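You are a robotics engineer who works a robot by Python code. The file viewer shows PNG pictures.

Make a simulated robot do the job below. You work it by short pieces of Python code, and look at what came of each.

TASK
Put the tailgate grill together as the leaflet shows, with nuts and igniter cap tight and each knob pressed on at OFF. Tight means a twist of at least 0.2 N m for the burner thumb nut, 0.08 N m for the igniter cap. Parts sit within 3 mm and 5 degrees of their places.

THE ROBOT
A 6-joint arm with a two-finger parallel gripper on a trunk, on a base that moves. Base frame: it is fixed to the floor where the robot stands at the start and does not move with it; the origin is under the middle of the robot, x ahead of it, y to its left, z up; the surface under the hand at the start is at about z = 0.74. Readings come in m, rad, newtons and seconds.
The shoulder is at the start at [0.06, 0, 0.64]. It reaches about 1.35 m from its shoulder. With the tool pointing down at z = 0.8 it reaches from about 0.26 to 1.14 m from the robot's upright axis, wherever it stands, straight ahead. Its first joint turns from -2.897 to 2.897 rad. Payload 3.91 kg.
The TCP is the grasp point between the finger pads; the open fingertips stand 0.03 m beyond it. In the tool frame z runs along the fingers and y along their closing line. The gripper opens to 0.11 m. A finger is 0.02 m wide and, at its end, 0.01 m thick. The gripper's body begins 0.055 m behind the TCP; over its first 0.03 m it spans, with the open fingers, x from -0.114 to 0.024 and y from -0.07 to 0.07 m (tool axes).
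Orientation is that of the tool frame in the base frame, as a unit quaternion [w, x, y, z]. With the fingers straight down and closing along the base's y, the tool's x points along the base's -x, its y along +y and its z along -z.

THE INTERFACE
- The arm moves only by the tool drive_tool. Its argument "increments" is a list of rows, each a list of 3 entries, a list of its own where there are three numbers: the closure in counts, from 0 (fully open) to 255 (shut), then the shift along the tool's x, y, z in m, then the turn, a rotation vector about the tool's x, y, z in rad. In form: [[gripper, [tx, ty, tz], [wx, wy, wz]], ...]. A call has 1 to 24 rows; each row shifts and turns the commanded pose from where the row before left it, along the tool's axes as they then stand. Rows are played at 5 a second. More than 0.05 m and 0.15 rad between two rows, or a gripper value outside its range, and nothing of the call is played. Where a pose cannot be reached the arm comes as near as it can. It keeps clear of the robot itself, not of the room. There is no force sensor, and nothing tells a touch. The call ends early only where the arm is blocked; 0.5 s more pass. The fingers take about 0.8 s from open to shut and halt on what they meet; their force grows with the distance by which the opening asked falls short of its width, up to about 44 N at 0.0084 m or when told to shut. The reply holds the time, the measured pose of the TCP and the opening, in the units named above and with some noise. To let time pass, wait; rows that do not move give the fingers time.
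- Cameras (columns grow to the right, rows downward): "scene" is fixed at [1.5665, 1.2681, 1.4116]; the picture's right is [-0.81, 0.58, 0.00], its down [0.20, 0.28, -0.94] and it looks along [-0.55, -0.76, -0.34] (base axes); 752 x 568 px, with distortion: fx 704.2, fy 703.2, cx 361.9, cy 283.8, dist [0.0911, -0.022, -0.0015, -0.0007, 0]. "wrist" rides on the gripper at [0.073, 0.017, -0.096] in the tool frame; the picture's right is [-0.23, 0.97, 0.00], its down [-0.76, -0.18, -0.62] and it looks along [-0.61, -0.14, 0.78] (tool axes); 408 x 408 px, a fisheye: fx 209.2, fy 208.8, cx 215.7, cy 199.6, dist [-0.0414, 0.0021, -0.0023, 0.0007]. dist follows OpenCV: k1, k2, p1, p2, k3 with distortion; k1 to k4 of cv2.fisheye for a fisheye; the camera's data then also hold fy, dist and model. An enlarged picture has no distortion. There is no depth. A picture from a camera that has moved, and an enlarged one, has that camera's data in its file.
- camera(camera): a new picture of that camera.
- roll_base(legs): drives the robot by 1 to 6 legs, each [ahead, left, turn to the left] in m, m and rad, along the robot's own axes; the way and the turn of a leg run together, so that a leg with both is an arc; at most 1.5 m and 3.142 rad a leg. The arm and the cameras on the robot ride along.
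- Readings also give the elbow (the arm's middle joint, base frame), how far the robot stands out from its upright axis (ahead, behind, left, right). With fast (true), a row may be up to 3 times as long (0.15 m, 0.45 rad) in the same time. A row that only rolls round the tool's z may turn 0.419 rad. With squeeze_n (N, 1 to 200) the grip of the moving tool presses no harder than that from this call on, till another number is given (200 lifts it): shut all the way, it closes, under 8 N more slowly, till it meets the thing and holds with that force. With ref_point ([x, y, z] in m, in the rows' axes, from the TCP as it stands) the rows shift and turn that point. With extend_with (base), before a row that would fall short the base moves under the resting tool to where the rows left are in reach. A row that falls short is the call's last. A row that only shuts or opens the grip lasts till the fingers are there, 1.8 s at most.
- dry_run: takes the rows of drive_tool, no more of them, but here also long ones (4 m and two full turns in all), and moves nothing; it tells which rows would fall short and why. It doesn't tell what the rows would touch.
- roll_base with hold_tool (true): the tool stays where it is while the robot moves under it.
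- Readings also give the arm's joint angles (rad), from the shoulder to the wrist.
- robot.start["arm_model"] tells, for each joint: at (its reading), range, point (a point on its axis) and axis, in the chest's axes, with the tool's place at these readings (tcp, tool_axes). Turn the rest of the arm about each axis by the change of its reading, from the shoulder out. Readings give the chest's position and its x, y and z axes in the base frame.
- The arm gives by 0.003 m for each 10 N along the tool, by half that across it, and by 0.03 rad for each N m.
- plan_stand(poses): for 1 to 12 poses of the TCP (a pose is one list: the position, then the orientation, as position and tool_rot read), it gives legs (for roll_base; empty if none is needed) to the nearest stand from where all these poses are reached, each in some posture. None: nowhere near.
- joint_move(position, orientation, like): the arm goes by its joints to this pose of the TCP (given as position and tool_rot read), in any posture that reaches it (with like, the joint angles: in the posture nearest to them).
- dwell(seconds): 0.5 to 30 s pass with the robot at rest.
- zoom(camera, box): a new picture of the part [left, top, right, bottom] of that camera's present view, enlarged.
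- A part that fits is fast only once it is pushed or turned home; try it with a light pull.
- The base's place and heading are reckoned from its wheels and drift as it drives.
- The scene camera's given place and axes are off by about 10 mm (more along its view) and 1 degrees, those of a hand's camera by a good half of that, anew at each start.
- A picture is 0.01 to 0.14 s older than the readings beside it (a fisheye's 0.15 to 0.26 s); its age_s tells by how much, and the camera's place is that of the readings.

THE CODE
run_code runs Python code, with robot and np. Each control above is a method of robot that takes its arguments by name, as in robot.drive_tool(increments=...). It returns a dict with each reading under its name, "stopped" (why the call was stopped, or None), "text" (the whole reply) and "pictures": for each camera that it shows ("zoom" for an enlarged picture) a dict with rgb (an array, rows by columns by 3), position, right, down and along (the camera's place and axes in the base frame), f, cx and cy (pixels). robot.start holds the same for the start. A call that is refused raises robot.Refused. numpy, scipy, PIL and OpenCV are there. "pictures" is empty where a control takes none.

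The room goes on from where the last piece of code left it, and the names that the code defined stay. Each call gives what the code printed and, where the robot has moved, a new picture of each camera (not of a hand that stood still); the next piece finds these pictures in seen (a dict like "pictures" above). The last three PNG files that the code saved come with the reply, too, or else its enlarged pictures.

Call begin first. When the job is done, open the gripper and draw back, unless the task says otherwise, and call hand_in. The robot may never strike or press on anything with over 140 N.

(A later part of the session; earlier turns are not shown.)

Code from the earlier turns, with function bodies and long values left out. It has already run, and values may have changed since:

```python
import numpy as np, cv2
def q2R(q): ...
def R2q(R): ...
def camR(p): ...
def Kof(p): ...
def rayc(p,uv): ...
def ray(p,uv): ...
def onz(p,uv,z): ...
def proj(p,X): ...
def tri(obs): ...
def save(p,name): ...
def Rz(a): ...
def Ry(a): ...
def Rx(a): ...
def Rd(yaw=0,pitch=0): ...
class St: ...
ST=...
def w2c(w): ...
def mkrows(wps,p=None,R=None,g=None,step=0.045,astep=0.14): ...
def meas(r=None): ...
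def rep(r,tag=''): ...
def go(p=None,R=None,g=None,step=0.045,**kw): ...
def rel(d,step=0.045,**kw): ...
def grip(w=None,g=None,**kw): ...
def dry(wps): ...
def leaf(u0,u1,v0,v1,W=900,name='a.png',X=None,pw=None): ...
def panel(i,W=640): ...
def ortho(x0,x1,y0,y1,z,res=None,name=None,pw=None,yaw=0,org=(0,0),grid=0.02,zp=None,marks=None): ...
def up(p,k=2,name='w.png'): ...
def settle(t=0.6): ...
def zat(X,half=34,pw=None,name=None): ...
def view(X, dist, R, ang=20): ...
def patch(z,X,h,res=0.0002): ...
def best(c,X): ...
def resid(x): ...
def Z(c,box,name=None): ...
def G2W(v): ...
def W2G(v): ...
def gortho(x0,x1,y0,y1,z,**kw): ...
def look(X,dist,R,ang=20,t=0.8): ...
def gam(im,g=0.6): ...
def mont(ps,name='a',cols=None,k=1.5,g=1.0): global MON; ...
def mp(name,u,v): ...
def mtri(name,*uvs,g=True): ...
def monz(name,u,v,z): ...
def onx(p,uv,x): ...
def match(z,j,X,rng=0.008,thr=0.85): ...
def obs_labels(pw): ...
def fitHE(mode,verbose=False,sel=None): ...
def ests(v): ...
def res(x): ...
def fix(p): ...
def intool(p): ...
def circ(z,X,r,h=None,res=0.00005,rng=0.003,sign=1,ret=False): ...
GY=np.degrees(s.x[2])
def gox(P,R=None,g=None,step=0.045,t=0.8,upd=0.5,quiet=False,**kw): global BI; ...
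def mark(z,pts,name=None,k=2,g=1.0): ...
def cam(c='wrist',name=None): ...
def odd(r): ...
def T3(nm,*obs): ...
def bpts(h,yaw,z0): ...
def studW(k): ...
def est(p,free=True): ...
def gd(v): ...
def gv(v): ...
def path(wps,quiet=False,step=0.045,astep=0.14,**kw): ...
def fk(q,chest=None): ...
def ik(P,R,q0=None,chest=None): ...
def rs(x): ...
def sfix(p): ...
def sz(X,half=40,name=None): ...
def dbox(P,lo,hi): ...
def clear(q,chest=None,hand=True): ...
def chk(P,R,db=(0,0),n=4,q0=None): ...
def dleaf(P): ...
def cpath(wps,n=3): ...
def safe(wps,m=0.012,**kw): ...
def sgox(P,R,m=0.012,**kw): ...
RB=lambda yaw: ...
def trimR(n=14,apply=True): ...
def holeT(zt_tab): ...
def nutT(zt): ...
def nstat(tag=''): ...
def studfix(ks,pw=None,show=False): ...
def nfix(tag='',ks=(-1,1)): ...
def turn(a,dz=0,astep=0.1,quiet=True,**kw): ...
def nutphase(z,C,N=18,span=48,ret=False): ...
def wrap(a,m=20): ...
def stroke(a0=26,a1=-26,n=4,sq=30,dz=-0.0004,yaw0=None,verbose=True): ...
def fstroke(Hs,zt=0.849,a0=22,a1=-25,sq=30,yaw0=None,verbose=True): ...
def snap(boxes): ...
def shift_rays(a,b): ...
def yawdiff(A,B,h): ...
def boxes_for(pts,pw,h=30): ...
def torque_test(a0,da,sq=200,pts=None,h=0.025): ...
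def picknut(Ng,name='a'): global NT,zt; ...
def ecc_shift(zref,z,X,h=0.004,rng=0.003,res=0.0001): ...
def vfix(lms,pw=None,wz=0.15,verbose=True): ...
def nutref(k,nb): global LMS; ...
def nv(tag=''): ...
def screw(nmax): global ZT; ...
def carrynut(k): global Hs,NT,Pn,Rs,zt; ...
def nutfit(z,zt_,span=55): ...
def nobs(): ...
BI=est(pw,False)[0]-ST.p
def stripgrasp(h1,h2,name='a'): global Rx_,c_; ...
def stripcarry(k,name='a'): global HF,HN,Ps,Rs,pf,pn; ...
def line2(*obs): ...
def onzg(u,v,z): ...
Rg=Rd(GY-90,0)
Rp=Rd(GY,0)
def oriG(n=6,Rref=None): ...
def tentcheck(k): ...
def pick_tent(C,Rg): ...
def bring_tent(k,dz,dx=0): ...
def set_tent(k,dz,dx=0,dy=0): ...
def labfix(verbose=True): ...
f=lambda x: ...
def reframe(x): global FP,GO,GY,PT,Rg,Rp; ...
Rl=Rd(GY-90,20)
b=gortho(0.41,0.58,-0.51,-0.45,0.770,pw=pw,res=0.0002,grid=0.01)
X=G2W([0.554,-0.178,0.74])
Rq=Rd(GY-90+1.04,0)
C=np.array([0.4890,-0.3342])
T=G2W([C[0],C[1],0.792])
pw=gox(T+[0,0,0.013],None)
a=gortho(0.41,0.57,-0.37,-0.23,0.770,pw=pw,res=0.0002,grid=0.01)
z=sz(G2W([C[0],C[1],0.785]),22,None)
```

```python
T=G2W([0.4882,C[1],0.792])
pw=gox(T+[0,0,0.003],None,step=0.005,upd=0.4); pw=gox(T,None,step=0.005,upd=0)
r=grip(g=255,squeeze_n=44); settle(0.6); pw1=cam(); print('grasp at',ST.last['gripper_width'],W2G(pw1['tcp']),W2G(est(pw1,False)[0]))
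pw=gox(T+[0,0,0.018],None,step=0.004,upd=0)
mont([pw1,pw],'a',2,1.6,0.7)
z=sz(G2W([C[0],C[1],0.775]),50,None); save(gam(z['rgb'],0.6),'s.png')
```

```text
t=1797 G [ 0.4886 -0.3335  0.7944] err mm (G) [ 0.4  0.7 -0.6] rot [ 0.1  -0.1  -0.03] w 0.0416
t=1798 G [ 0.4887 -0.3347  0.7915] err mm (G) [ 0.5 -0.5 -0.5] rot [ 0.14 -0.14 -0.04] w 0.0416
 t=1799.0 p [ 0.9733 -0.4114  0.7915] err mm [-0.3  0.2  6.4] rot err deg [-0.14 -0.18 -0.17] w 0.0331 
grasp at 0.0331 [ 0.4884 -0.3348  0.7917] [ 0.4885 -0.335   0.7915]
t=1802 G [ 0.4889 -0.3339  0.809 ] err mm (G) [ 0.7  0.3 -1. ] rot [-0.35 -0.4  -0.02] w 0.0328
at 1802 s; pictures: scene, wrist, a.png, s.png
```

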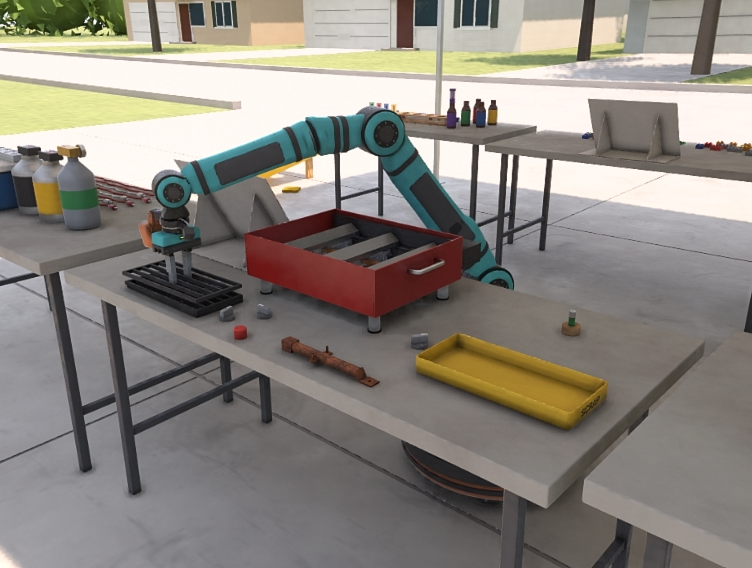

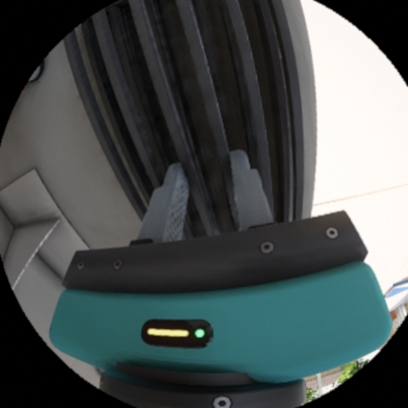

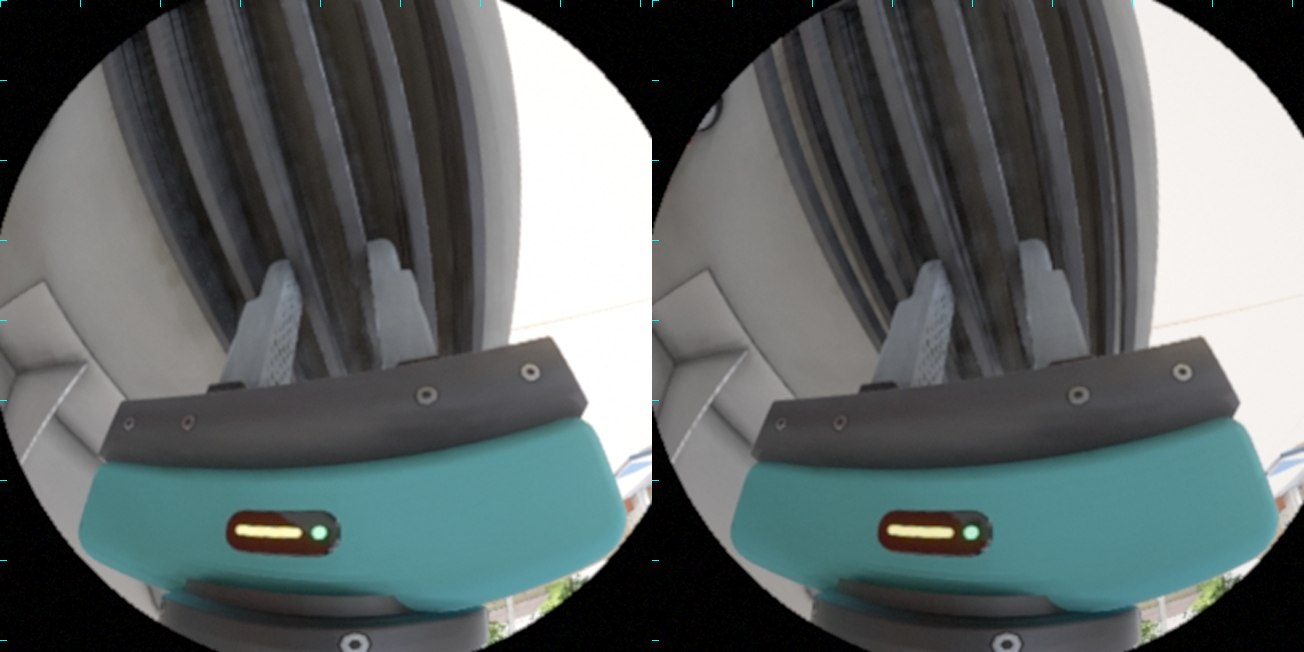

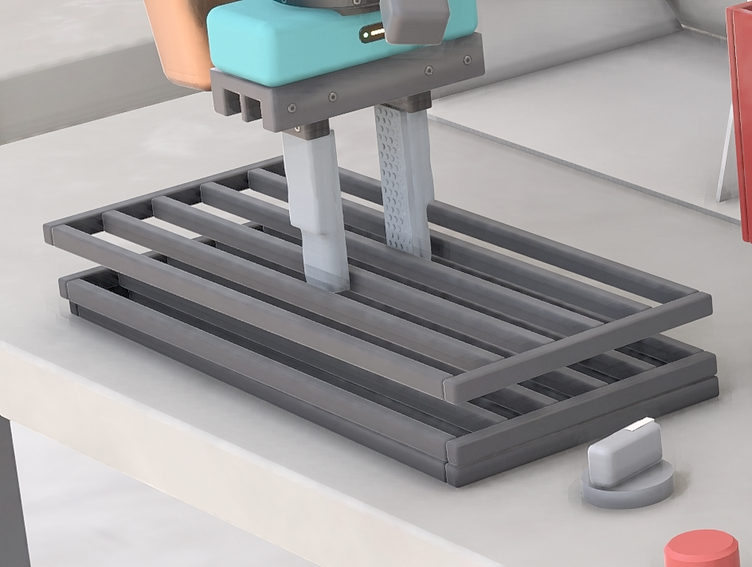

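```python
def carry_grate(k,Rq,C,dx):
    y=0.14*k
    safe([(G2W([C[0],C[1],0.975])-BI,Rq),(G2W([0.42,-0.02,0.98])-BI,Rg),(G2W([0.25,0.0,0.98])-BI,Rp),(G2W([0.2078+dx,y,0.975])-BI,Rp)],step=0.025,astep=0.09,m=0.025)
    pw=gox(G2W([0.2078+dx,y,0.97]),None); pw=gox(G2W([0.2078+dx,y,0.95]),None,step=0.01); trimR(2)
    pw=gox(G2W([0.2078+dx,y,0.940]),Rp,step=0.01); pw=gox(G2W([0.2078+dx,y,0.937]),None,step=0.01)
    up(pw,2,'w.png'); z=sz(G2W([0.21,y,0.90]),62,None); save(gam(z['rgb'],0.7),'s.png')
    return pw
pw=carry_grate(-1,Rq,(0.4882,-0.3342),0.0007)
```

```text
clearance [(0.048, 'upper/panel'), (0.064, 'upper/table'), (0.078, 'fore/leaf')] q [ 0.15 -0.06  0.    1.81 -0.    1.39 -0.38]
 t=1812.7 p [ 0.6578 -0.2834  0.9726] err mm [-0.1  0.7  4.5] rot err deg [-0.34 -0.04 -0.48] w 0.0328 
t=1815 G [ 0.2082 -0.1385  0.9675] err mm (G) [-0.3  1.5 -2.5] rot [-0.3   0.06  0.07] w 0.0328
t=1816 G [ 0.2098 -0.1402  0.949 ] err mm (G) [ 1.3 -0.2 -1. ] rot [-0.32  0.04  0.1 ] w 0.0328
rot offset [-0.3141 -0.0178  0.0865] sd [0.0123 0.0107 0.0164]
t=1818 G [ 0.2085 -0.1399  0.9389] err mm (G) [-0.   0.1 -1.1] rot [ 0.1  -0.25  0.09] w 0.0328
t=1819 G [ 0.2086 -0.1402  0.9373] err mm (G) [ 0.1 -0.2  0.3] rot [ 0.06 -0.23  0.06] w 0.0328
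at 1819 s; pictures: scene, wrist, w.png, s.png
```

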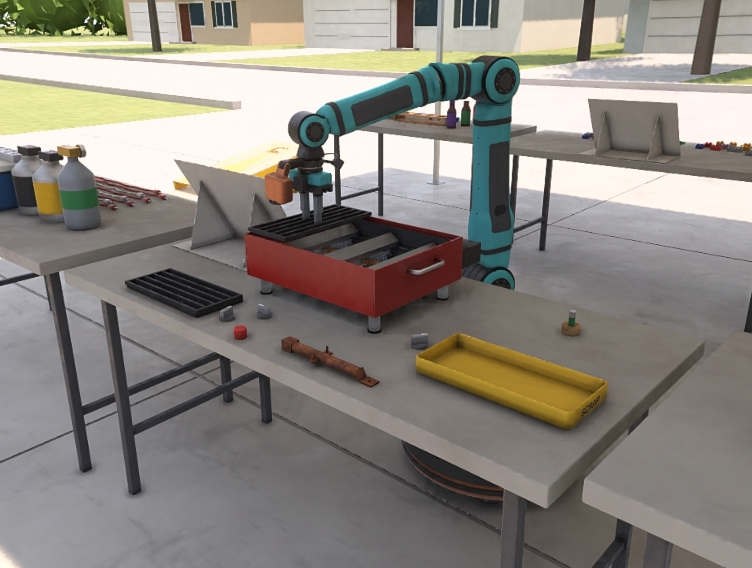

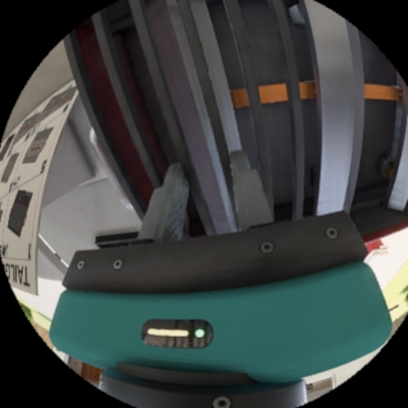

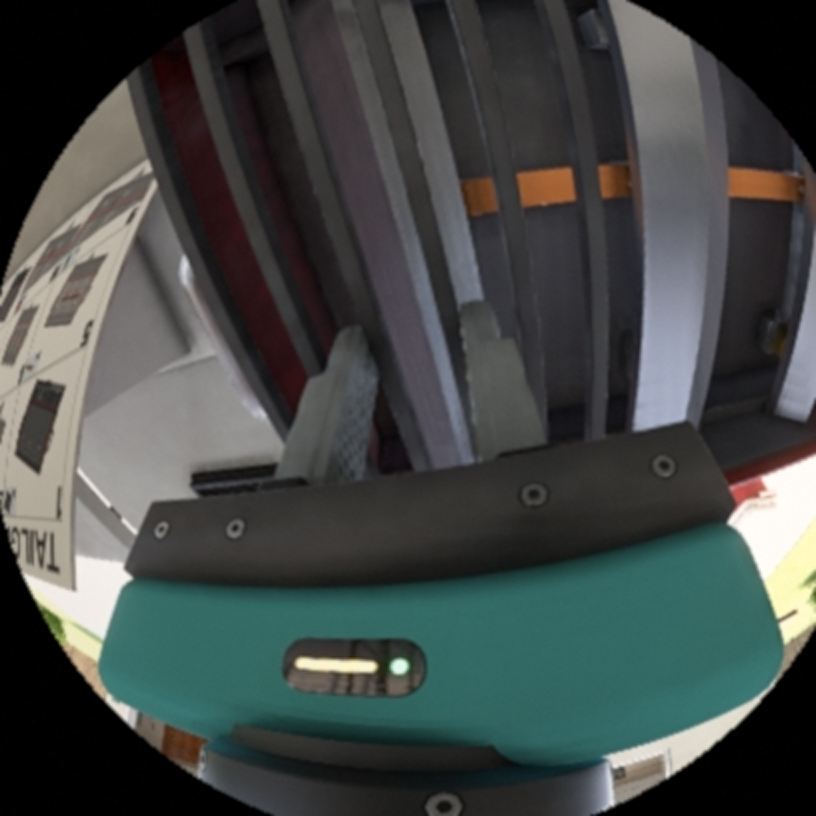

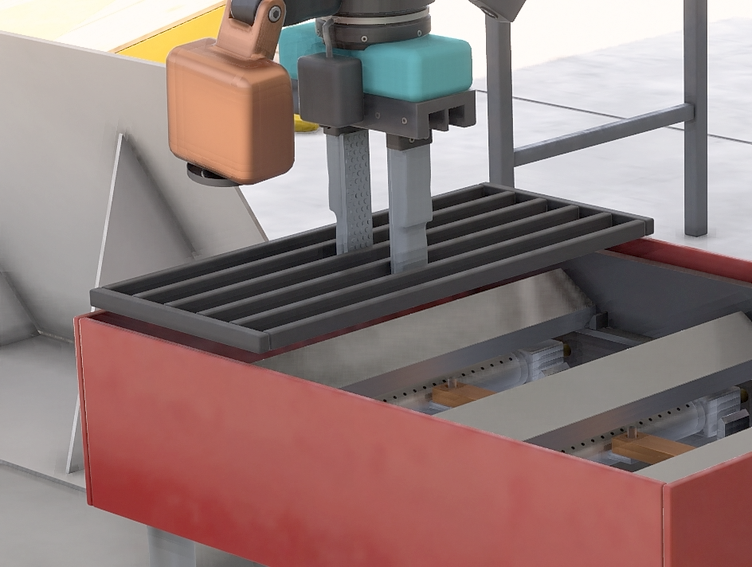

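```python
a=gortho(0.08,0.28,-0.225,-0.055,pw['tcp'][2]-0.0216,pw=pw,res=0.00022,grid=0.02,marks=[(x,-0.14+s*0.068) for x in (0.1,0.15,0.2,0.25) for s in (-1,1)]); save(gam(a,0.6),'o.png')
```

```text
at 1819 s; pictures: o.png
```

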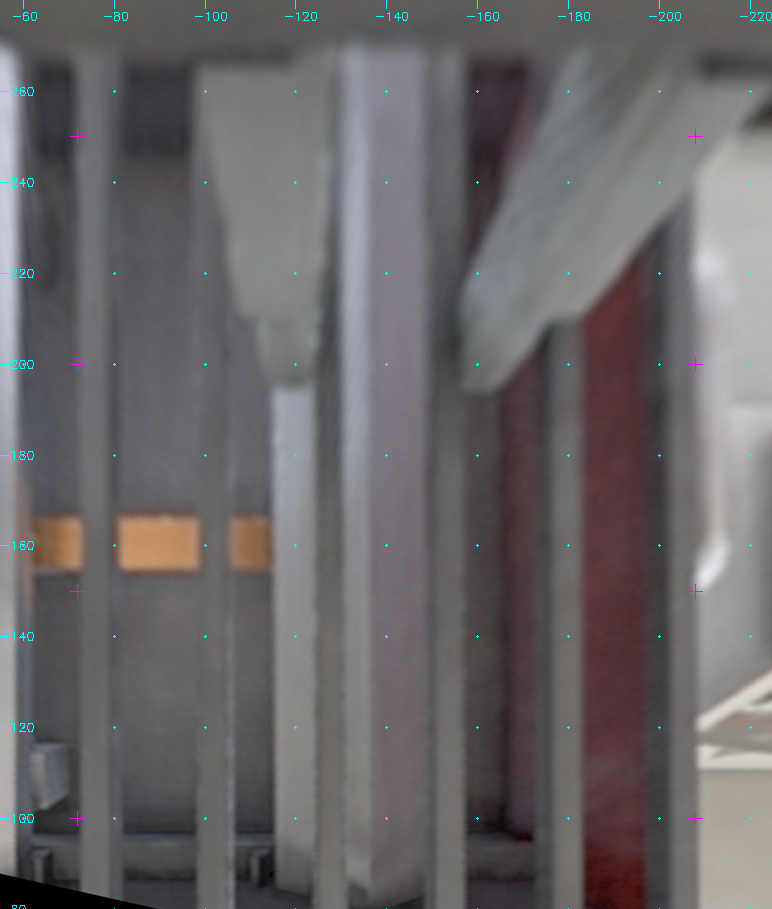

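```python
def gratecheck(k):
    y=0.14*k
    pw=gox(G2W([0.125,y-0.017,0.98]),None,quiet=True)
    a=gortho(0.035,0.075,y-0.085,y+0.085,0.898,pw=pw,res=0.00016,grid=0.01,marks=[(0.0528,y-0.068),(0.0528,y+0.068)])
    pw=gox(G2W([0.42,y-0.017,0.98]),None,quiet=True)
    b=gortho(0.34,0.38,y-0.085,y+0.085,0.898,pw=pw,res=0.00016,grid=0.01,marks=[(0.3628,y-0.068),(0.3628,y+0.068)])
    save(gam(np.vstack([b[:,:1060],a[:,:1060]]),0.6),'o.png')
def set_grate(k,dz,dx=0,dy=0):
    y=0.14*k+dy; x=0.2078+dx; z0=0.888+dz
    pw=gox(G2W([x,y,z0+0.008]),None,step=0.003,upd=0.3)
    pw=gox(G2W([x,y,z0+0.003]),None,step=0.002,upd=0.2)
    pw=gox(G2W([x,y,z0-0.002]),None,step=0.002,upd=0)
    q,_=est(pw,False); print('z',q[2],'wanted',z0); z=sz(G2W([0.21,y,0.90]),62,None); save(gam(z['rgb'],0.7),'s.png')
    assert q[2]<z0+0.0018
    grip(0.0415); settle(0.5)
    rel([0,0,0.02],step=0.006)
    pw=gox(G2W([x,y,0.98]),None,step=0.03)
    gratecheck(k)
set_grate(-1,0.0316,0.0007,0.0003)
```

```text
t=1821 G [ 0.2084 -0.1398  0.9286] err mm (G) [-0.1 -0.1  1. ] rot [ 0.07 -0.25  0.09] w 0.0328
t=1823 G [ 0.2086 -0.1396  0.9225] err mm (G) [ 0.1  0.1 -0.1] rot [ 0.07 -0.24  0.09] w 0.0328
t=1825 G [ 0.2088 -0.1384  0.9195] err mm (G) [0.3 1.3 1.9] rot [ 0.07 -0.33  0.11] w 0.0331
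z 0.9195426060675833 wanted 0.9196
 t=1825.4 p [ 0.6577 -0.2839  0.9182] err mm [0.2 0.6 5.6] rot err deg [ 0.14 -0.21  0.09] w 0.0408 
 t=1827.2 p [ 0.6568 -0.2831  0.9363] err mm [-0.7  1.4  3.7] rot err deg [ 0.14 -0.21  0.09] w 0.0408 
t=1829 G [ 0.2085 -0.14    0.9795] err mm (G) [-0.  -0.3 -0.5] rot [ 0.09 -0.26  0.07] w 0.0408
at 1833 s; pictures: scene, wrist, s.png, o.png
```

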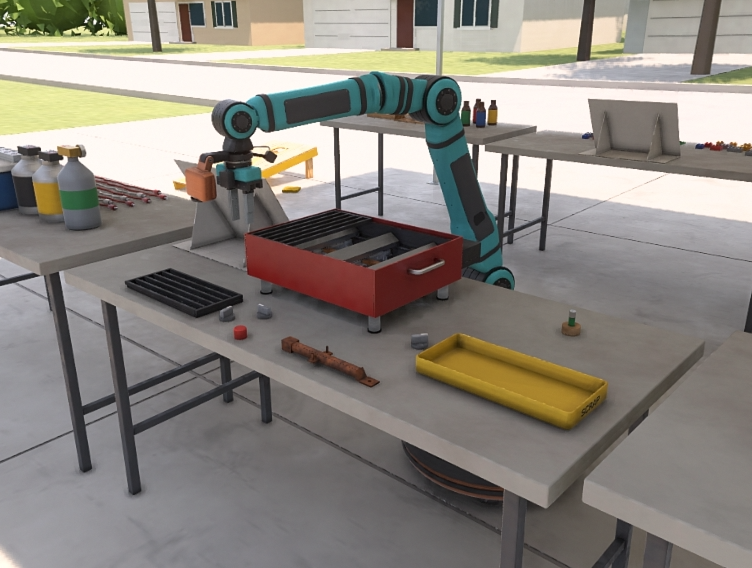

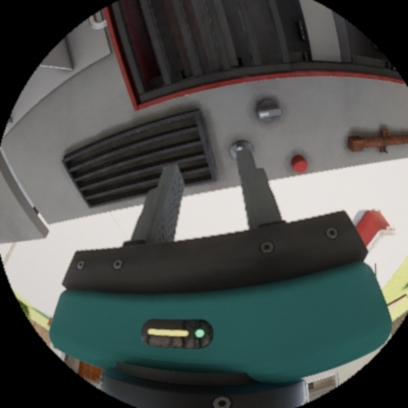

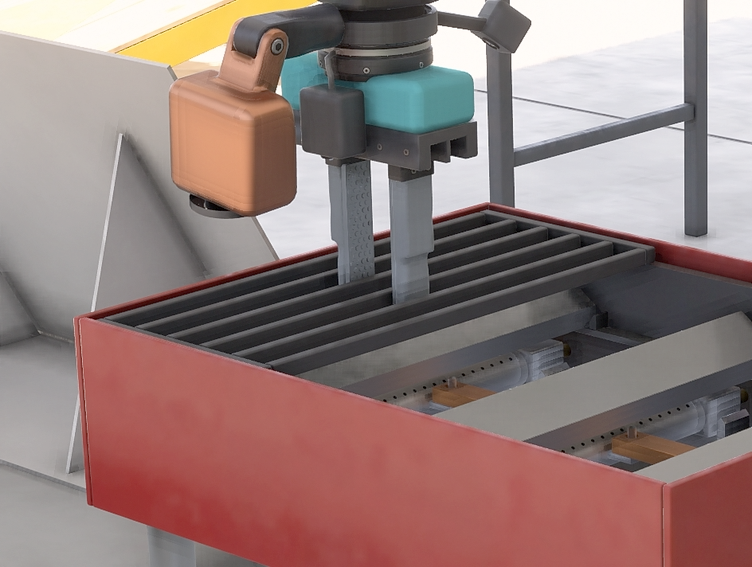

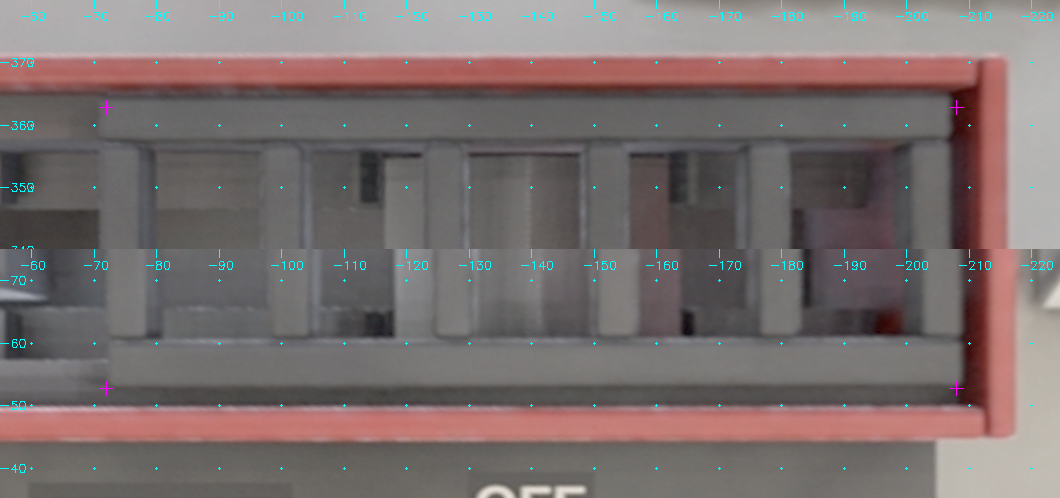

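```python
def meas_grate(zt):
    safe([(G2W([0.47,-0.20,0.98])-BI,Rg)])
    pw=sgox(G2W((0.50,-0.27,0.88)),Rg); pw=gox(G2W((0.50,-0.27,0.88)),None)
    a=gortho(0.41,0.58,-0.225,-0.165,zt,pw=pw,res=0.0002,grid=0.01)
    Rl=Rd(GY-90,20)
    pw=sgox(G2W((0.50,-0.43,0.86)),Rl,m=0.025); pw=gox(G2W((0.50,-0.43,0.86)),None)
    b=gortho(0.41,0.58,-0.51,-0.45,zt,pw=pw,res=0.0002,grid=0.01)
    save(gam(np.hstack([a[:845],b[:845]]),0.6),'o.png')
meas_grate(0.760)
```

```text
clearance [(0.086, 'upper/panel'), (0.086, 'upper/table'), (0.136, 'body/box')] q [ 0.1   0.4   0.    1.22 -0.    1.52  1.24]
 t=1836.3 p [ 0.9262 -0.2834  0.9812] err mm [0.4 2.  6.1] rot err deg [ 0.41 -0.04 -0.11] w 0.0408 
clearance [(0.056, 'upper/panel'), (0.068, 'upper/table'), (0.083, 'body/box')] q [ 0.17  0.51  0.    1.24 -0.    1.4   1.18]
t=1838 G [ 0.4997 -0.2694  0.881 ] err mm (G) [-0.3  0.6  1. ] rot [ 0.35 -0.21  0.06] w 0.0408
t=1839 G [ 0.5    -0.2691  0.8809] err mm (G) [-0.   0.9  0.9] rot [ 0.35 -0.21  0.06] w 0.0408
clearance [(0.037, 'upper/panel'), (0.057, 'upper/table'), (0.072, 'fore/leaf')] q [ 0.26  0.59  0.    1.17 -0.33  1.24  1.17]
t=1842 G [ 0.5013 -0.4301  0.859 ] err mm (G) [ 1.3 -0.1 -1. ] rot [ 0.1  -0.06  0.23] w 0.0408
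t=1843 G [ 0.5001 -0.4306  0.8605] err mm (G) [ 0.1 -0.6  0.5] rot [ 0.09 -0.08  0.24] w 0.0408
at 1843 s; pictures: scene, wrist, o.png
```

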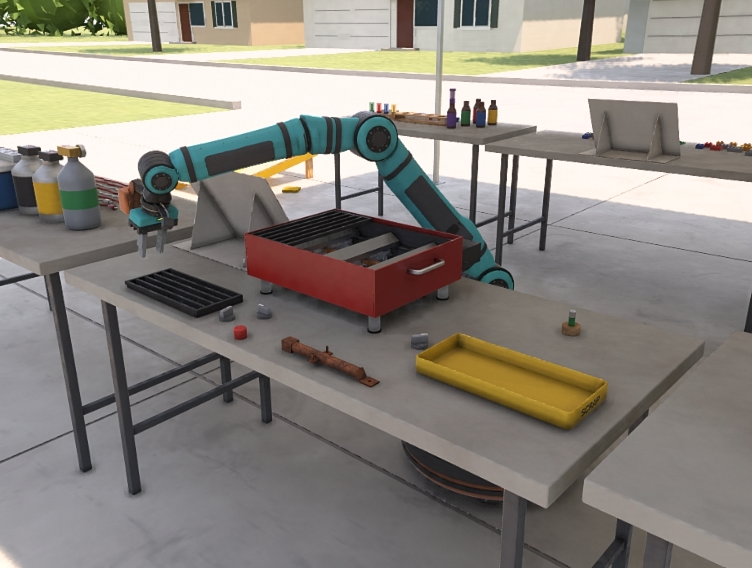

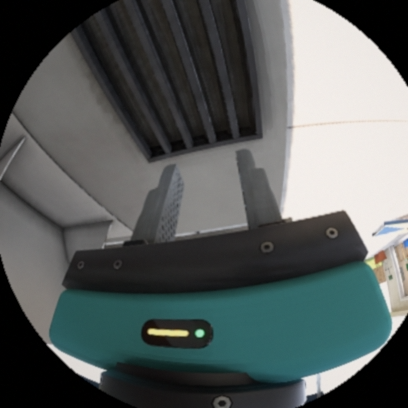

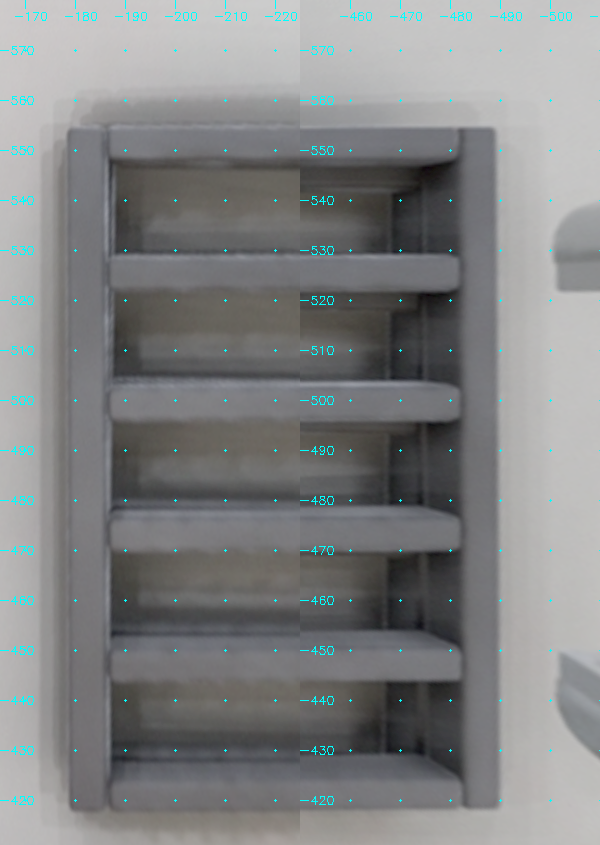

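```python
def pick_grate(C,Rq,zt):
    T=G2W([C[0],C[1],zt+0.0222])
    pw=sgox(T+[0,0,0.07],Rq,g=w2c(0.0415),m=0.025); pw=gox(T+[0,0,0.03],None,step=0.02); trimR(2)
    pw=gox(T+[0,0,0.014],Rq,step=0.01); pw=gox(T+[0,0,0.013],None)
    a=gortho(0.41,0.57,-0.37,-0.23,zt,pw=pw,res=0.00025,grid=0.01); save(gam(a,0.6),'o.png')
    pw=gox(T+[0,0,0.003],None,step=0.005,upd=0.4); pw=gox(T,None,step=0.005,upd=0)
    r=grip(g=255,squeeze_n=44); settle(0.6); pw1=cam(); print('grasp at',ST.last['gripper_width'],W2G(pw1['tcp']),W2G(est(pw1,False)[0]))
    pw=gox(T+[0,0,0.018],None,step=0.004,upd=0)
    z=sz(G2W([C[0],C[1],0.775]),50,None); save(gam(z['rgb'],0.6),'s.png')
pick_grate((0.4857,-0.334),Rg,0.760)
```

```text
clearance [(0.041, 'upper/panel'), (0.059, 'upper/table'), (0.076, 'fore/leaf')] q [ 0.24  0.54  0.    1.24 -0.    1.36  1.11]
t=1845 G [ 0.4835 -0.3341  0.853 ] err mm (G) [-2.2 -0.1  0.8] rot [ 0.05 -0.09  0.05] w 0.0408
t=1847 G [ 0.4853 -0.3341  0.812 ] err mm (G) [-0.4 -0.1 -0.2] rot [ 0.07 -0.06  0.01] w 0.0408
rot offset [ 0.0707 -0.06    0.0301] sd [0.0065 0.0175 0.0203]
t=1849 G [ 0.486  -0.3337  0.7969] err mm (G) [0.3 0.3 0.7] rot [ 0.05 -0.1  -0.01] w 0.0408
t=1850 G [ 0.4863 -0.3337  0.7944] err mm (G) [ 0.6  0.3 -0.8] rot [ 0.08 -0.09 -0.02] w 0.0408
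t=1852 G [ 0.4861 -0.3342  0.786 ] err mm (G) [ 0.4 -0.2  0.8] rot [ 0.08 -0.12 -0.01] w 0.0408
t=1853 G [ 0.4866 -0.3341  0.7817] err mm (G) [ 0.9 -0.1 -0.5] rot [ 0.1  -0.12  0.01] w 0.0408
 t=1853.8 p [ 0.9714 -0.4109  0.7818] err mm [0.4 2.1 5.8] rot err deg [ 0.09 -0.07 -0.02] w 0.0330 
grasp at 0.0331 [ 0.486  -0.3338  0.7819] [ 0.4862 -0.3337  0.7818]
t=1857 G [ 0.4869 -0.3346  0.8004] err mm (G) [ 1.2 -0.6  0.2] rot [ 0.07 -0.09  0.02] w 0.0329
at 1857 s; pictures: scene, wrist, o.png, s.png
```

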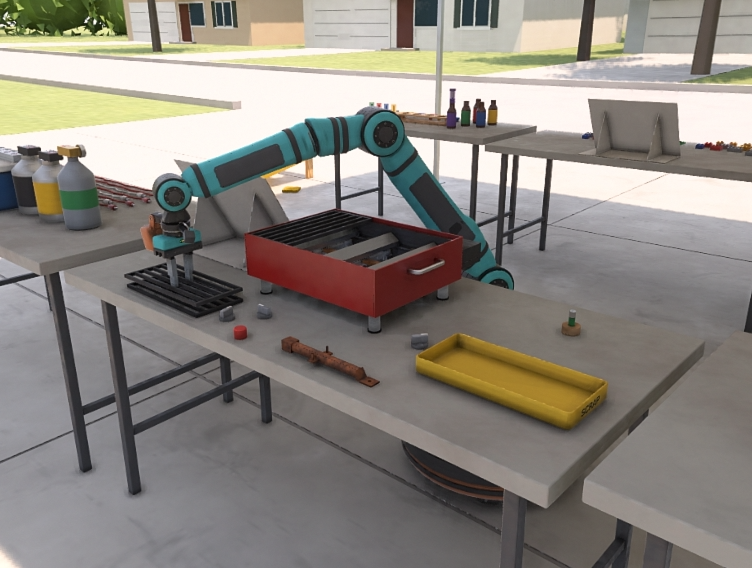

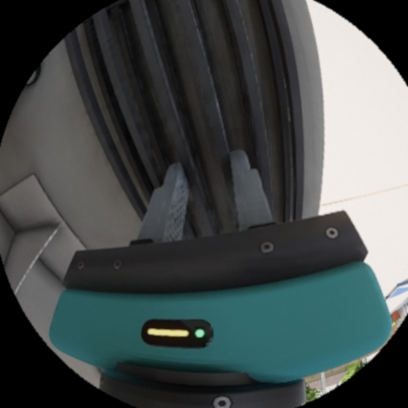

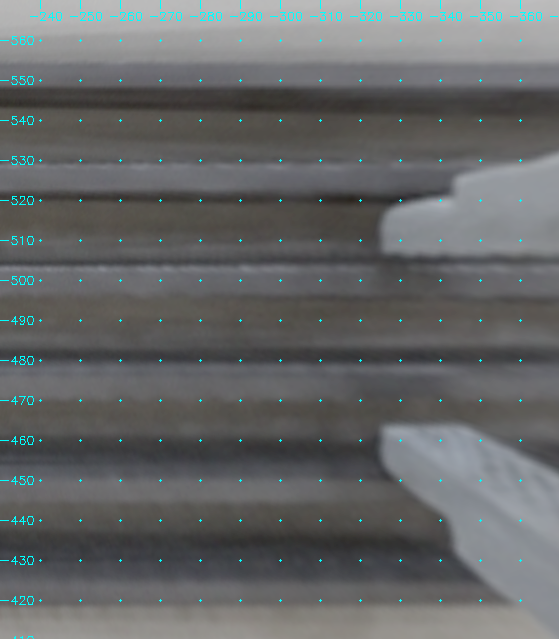

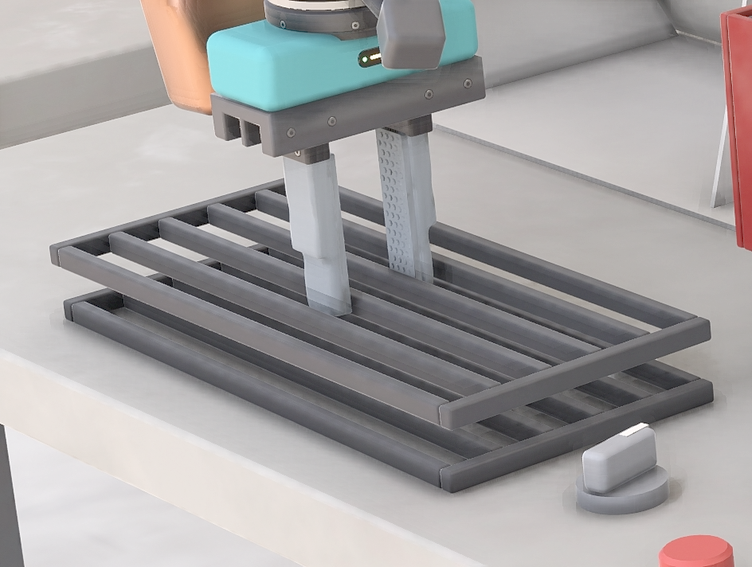

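```python
pw=carry_grate(0,Rg,(0.486,-0.334),-0.0009)
a=gortho(0.08,0.28,-0.085,0.085,pw['tcp'][2]-0.0218,pw=pw,res=0.00022,grid=0.02,marks=[(x,s*0.068) for x in (0.1,0.15,0.2,0.25) for s in (-1,1)]); save(gam(a,0.6),'w.png')
```

```text
clearance [(0.049, 'upper/panel'), (0.064, 'upper/table'), (0.074, 'fore/leaf')] q [-0.1  -0.12  0.    1.88 -0.    1.39 -0.12]
 t=1867.2 p [ 0.6243 -0.1468  0.9753] err mm [-1.   2.1  6.5] rot err deg [-0.11 -0.01  0.09] w 0.0329 
t=1869 G [0.2064 0.0007 0.969 ] err mm (G) [-0.5  0.7 -1. ] rot [-0.28 -0.09  0.08] w 0.0329
t=1870 G [0.2068 0.0006 0.951 ] err mm (G) [-0.1  0.6  1. ] rot [-0.3  -0.09  0.08] w 0.0329
rot offset [-0.2625 -0.1485  0.079 ] sd [0.0117 0.0032 0.0012]
t=1872 G [0.2068 0.0009 0.9398] err mm (G) [-0.1  0.9 -0.2] rot [ 0.36 -0.09 -0.01] w 0.0329
t=1874 G [0.2077 0.0004 0.9366] err mm (G) [ 0.8  0.4 -0.4] rot [ 0.34 -0.11 -0.01] w 0.0329
at 1874 s; pictures: scene, wrist, s.png, w.png
```

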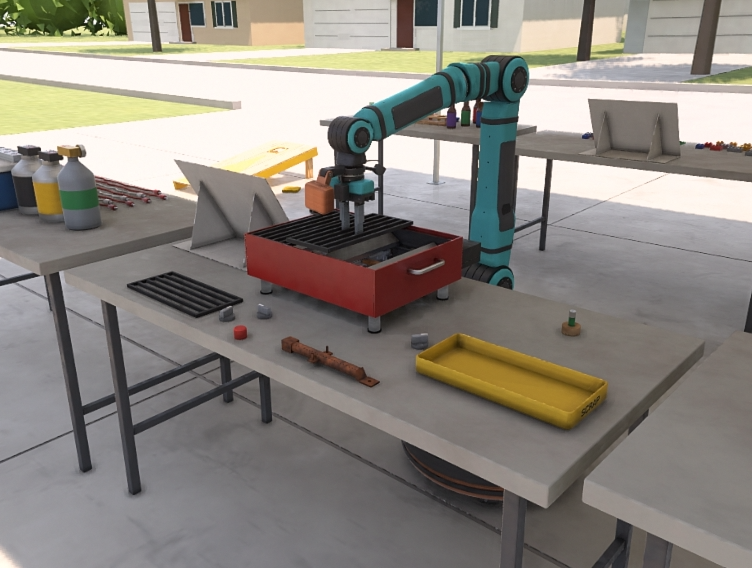

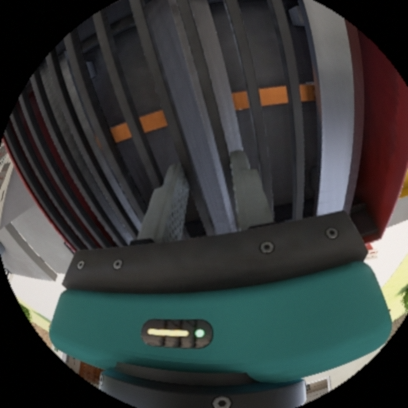

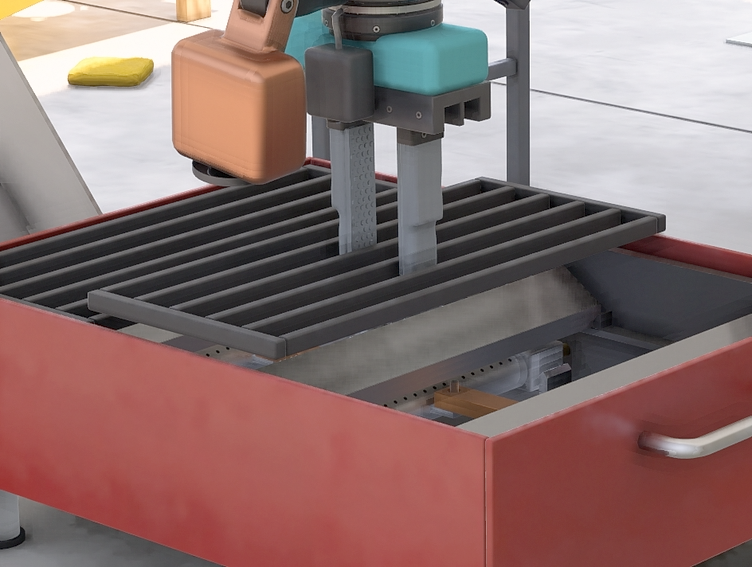

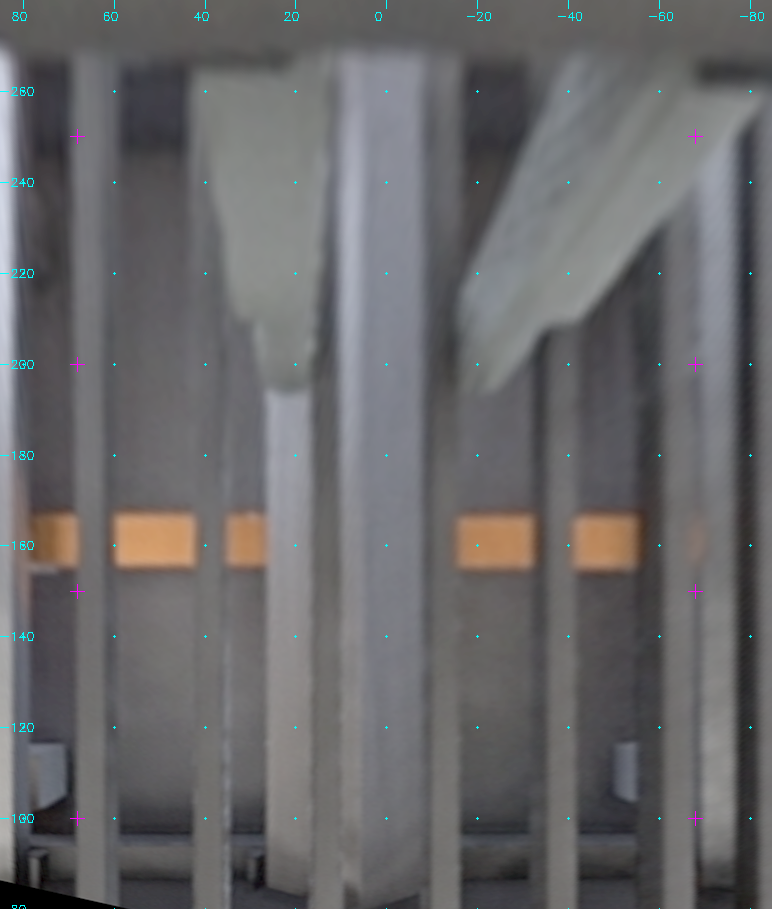

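```python
set_grate(0,0.0318,-0.0009,-0.0002)
```

```text
t=1875 G [ 0.2068 -0.0003  0.9283] err mm (G) [-0.1 -0.1  0.5] rot [ 0.34 -0.12  0.03] w 0.0329
t=1877 G [ 0.2061 -0.0008  0.9227] err mm (G) [-0.8 -0.6 -0.1] rot [ 0.36 -0.12 -0.01] w 0.0329
t=1879 G [ 0.207 -0.001  0.92 ] err mm (G) [ 0.1 -0.8  2.2] rot [ 0.11 -0.01  0.01] w 0.0330
z 0.9200476150022936 wanted 0.9198000000000001
 t=1879.6 p [ 0.626  -0.1487  0.9185] err mm [0.3 1.5 6.7] rot err deg [-0.01  0.11 -0.03] w 0.0411 
 t=1881.5 p [ 0.6239 -0.1471  0.938 ] err mm [-1.8  3.1  6.2] rot err deg [-0.01  0.11 -0.03] w 0.0411 
t=1883 G [ 0.2073 -0.0007  0.9806] err mm (G) [ 0.4 -0.5  0.6] rot [ 0.05  0.08 -0.01] w 0.0411
at 1888 s; pictures: scene, wrist, s.png, o.png
```

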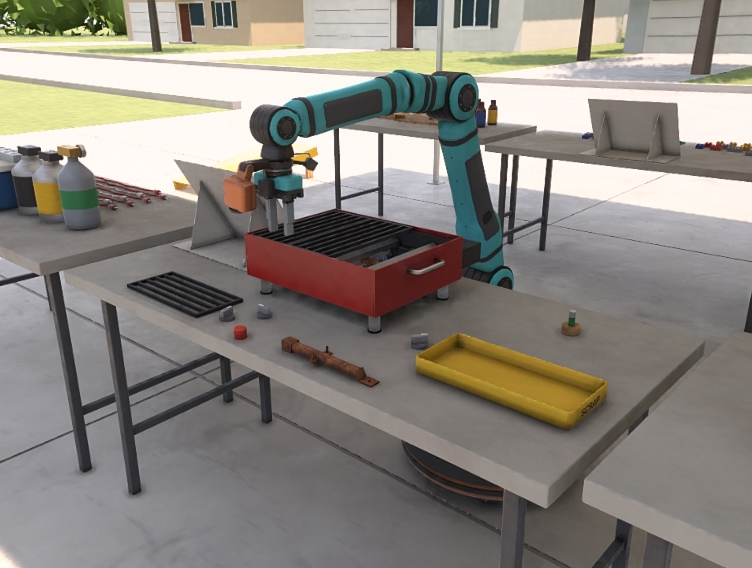

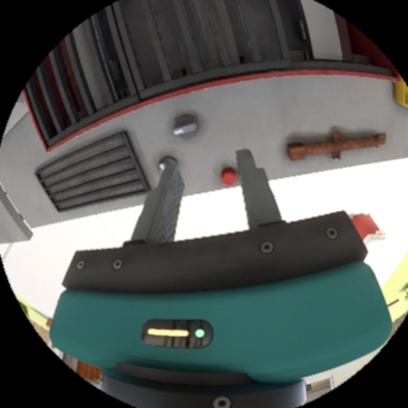

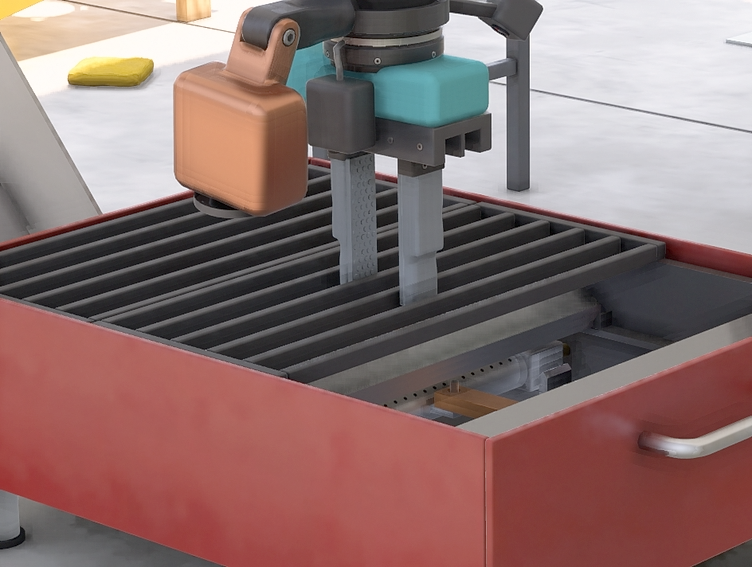

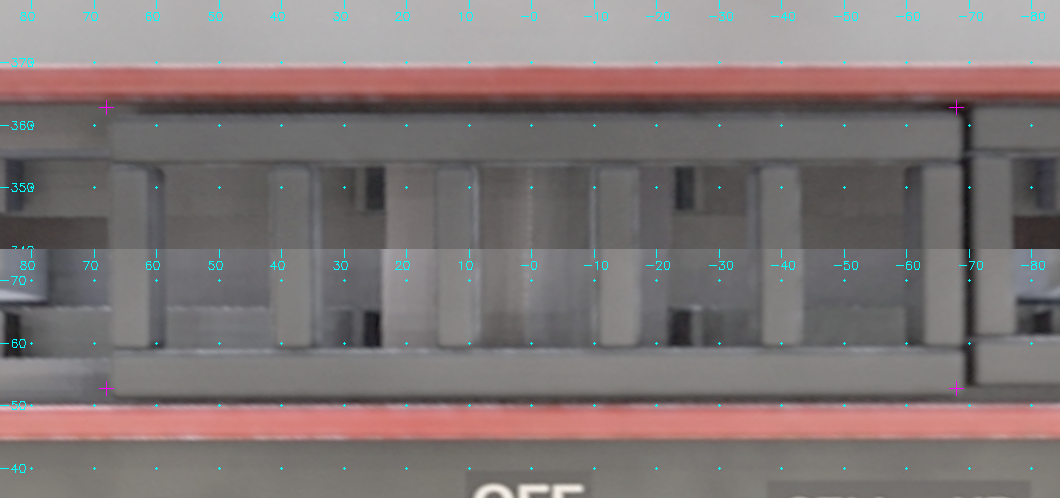

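```python
meas_grate(0.750)
```

```text
clearance [(0.086, 'upper/panel'), (0.087, 'upper/table'), (0.136, 'body/box')] q [ 0.1   0.41  0.    1.22 -0.    1.52  1.24]
 t=1890.8 p [ 0.9241 -0.2851  0.9809] err mm [-2.2  0.9  6.7] rot err deg [ 0.25 -0.05 -0.02] w 0.0411 
clearance [(0.056, 'upper/panel'), (0.068, 'upper/table'), (0.083, 'body/box')] q [ 0.17  0.51  0.    1.23 -0.    1.4   1.18]
t=1893 G [ 0.4984 -0.2705  0.8801] err mm (G) [-1.6 -0.5  0.1] rot [ 0.22 -0.11  0.  ] w 0.0411
t=1894 G [ 0.501  -0.2691  0.8791] err mm (G) [ 1.   0.9 -0.9] rot [ 0.23 -0.1   0.01] w 0.0411
clearance [(0.036, 'upper/panel'), (0.056, 'upper/table'), (0.072, 'fore/leaf')] q [ 0.26  0.59  0.    1.17 -0.33  1.24  1.17]
t=1897 G [ 0.4996 -0.429   0.8585] err mm (G) [-0.4  1.  -1.5] rot [ 0.31  0.07 -0.09] w 0.0411
t=1898 G [ 0.5002 -0.4296  0.8591] err mm (G) [ 0.2  0.4 -0.9] rot [ 0.3   0.04 -0.06] w 0.0411
at 1898 s; pictures: scene, wrist, o.png
```

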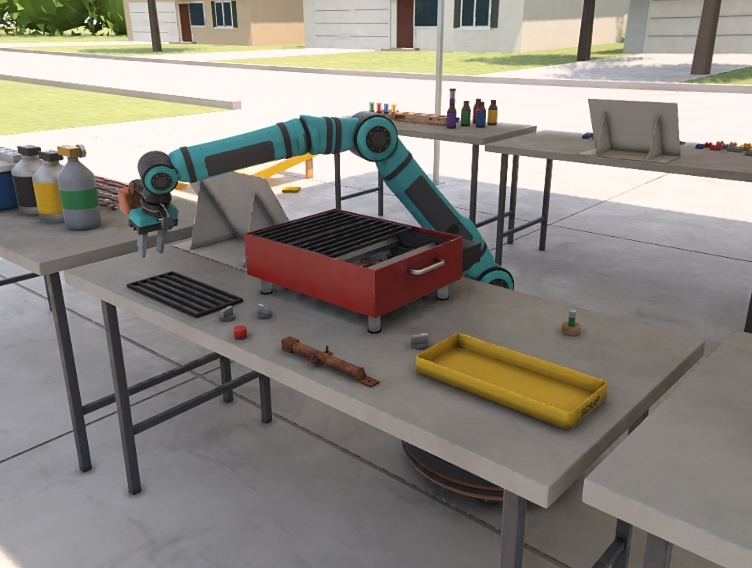

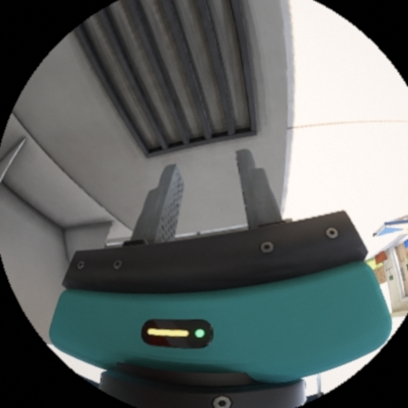

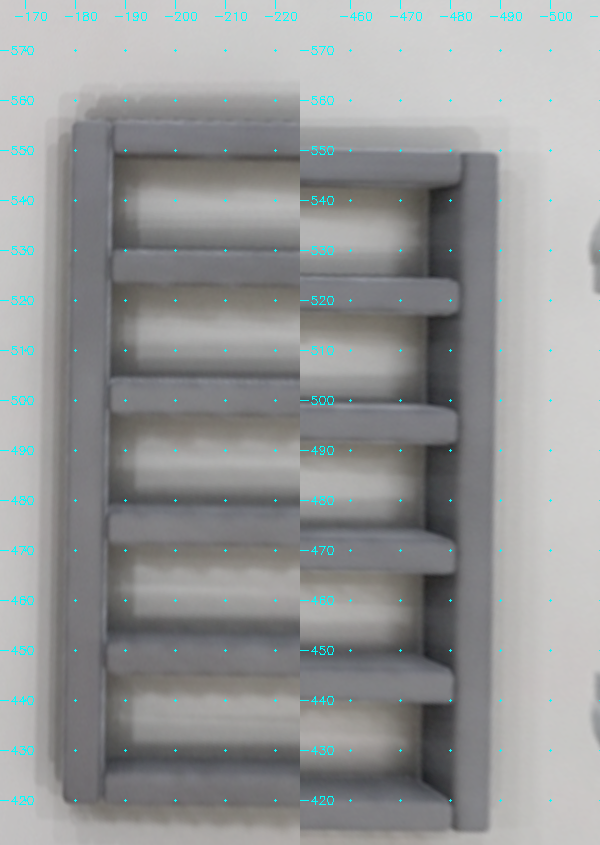

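```python
Rq=Rd(GY-90-1.1,0)
pick_grate((0.4844,-0.3336),Rq,0.750)
```

```text
clearance [(0.04, 'upper/panel'), (0.058, 'upper/table'), (0.075, 'fore/leaf')] q [ 0.24  0.54  0.    1.26 -0.    1.35  1.13]
t=1900 G [ 0.4866 -0.3346  0.8433] err mm (G) [ 2.2 -1.   1.1] rot [ 0.42 -0.17 -0.05] w 0.0411
t=1902 G [ 0.4843 -0.3333  0.8019] err mm (G) [-0.1  0.3 -0.3] rot [ 0.42 -0.23 -0.03] w 0.0411
rot offset [ 0.4508 -0.1027 -0.0407] sd [0.0068 0.0305 0.0097]
t=1904 G [ 0.4841 -0.3336  0.7867] err mm (G) [-0.3 -0.   0.5] rot [0.1  0.35 0.07] w 0.0411
t=1906 G [ 0.4846 -0.3341  0.7844] err mm (G) [ 0.2 -0.5 -0.8] rot [0.14 0.38 0.04] w 0.0411
t=1907 G [ 0.4836 -0.333   0.7766] err mm (G) [-0.8  0.6  1.4] rot [0.12 0.33 0.02] w 0.0411
t=1909 G [ 0.4838 -0.334   0.772 ] err mm (G) [-0.6 -0.4 -0.2] rot [0.12 0.34 0.06] w 0.0411
 t=1909.2 p [ 0.9686 -0.4116  0.7719] err mm [-1.1  2.   4.7] rot err deg [0.06 0.25 0.1 ] w 0.0328 
grasp at 0.0329 [ 0.4841 -0.3336  0.7719] [ 0.4839 -0.3337  0.7718]
t=1912 G [ 0.4837 -0.3333  0.7901] err mm (G) [-0.7  0.3 -0.1] rot [-0.15 -0.02 -0.05] w 0.0330
at 1912 s; pictures: scene, wrist, o.png, s.png
```

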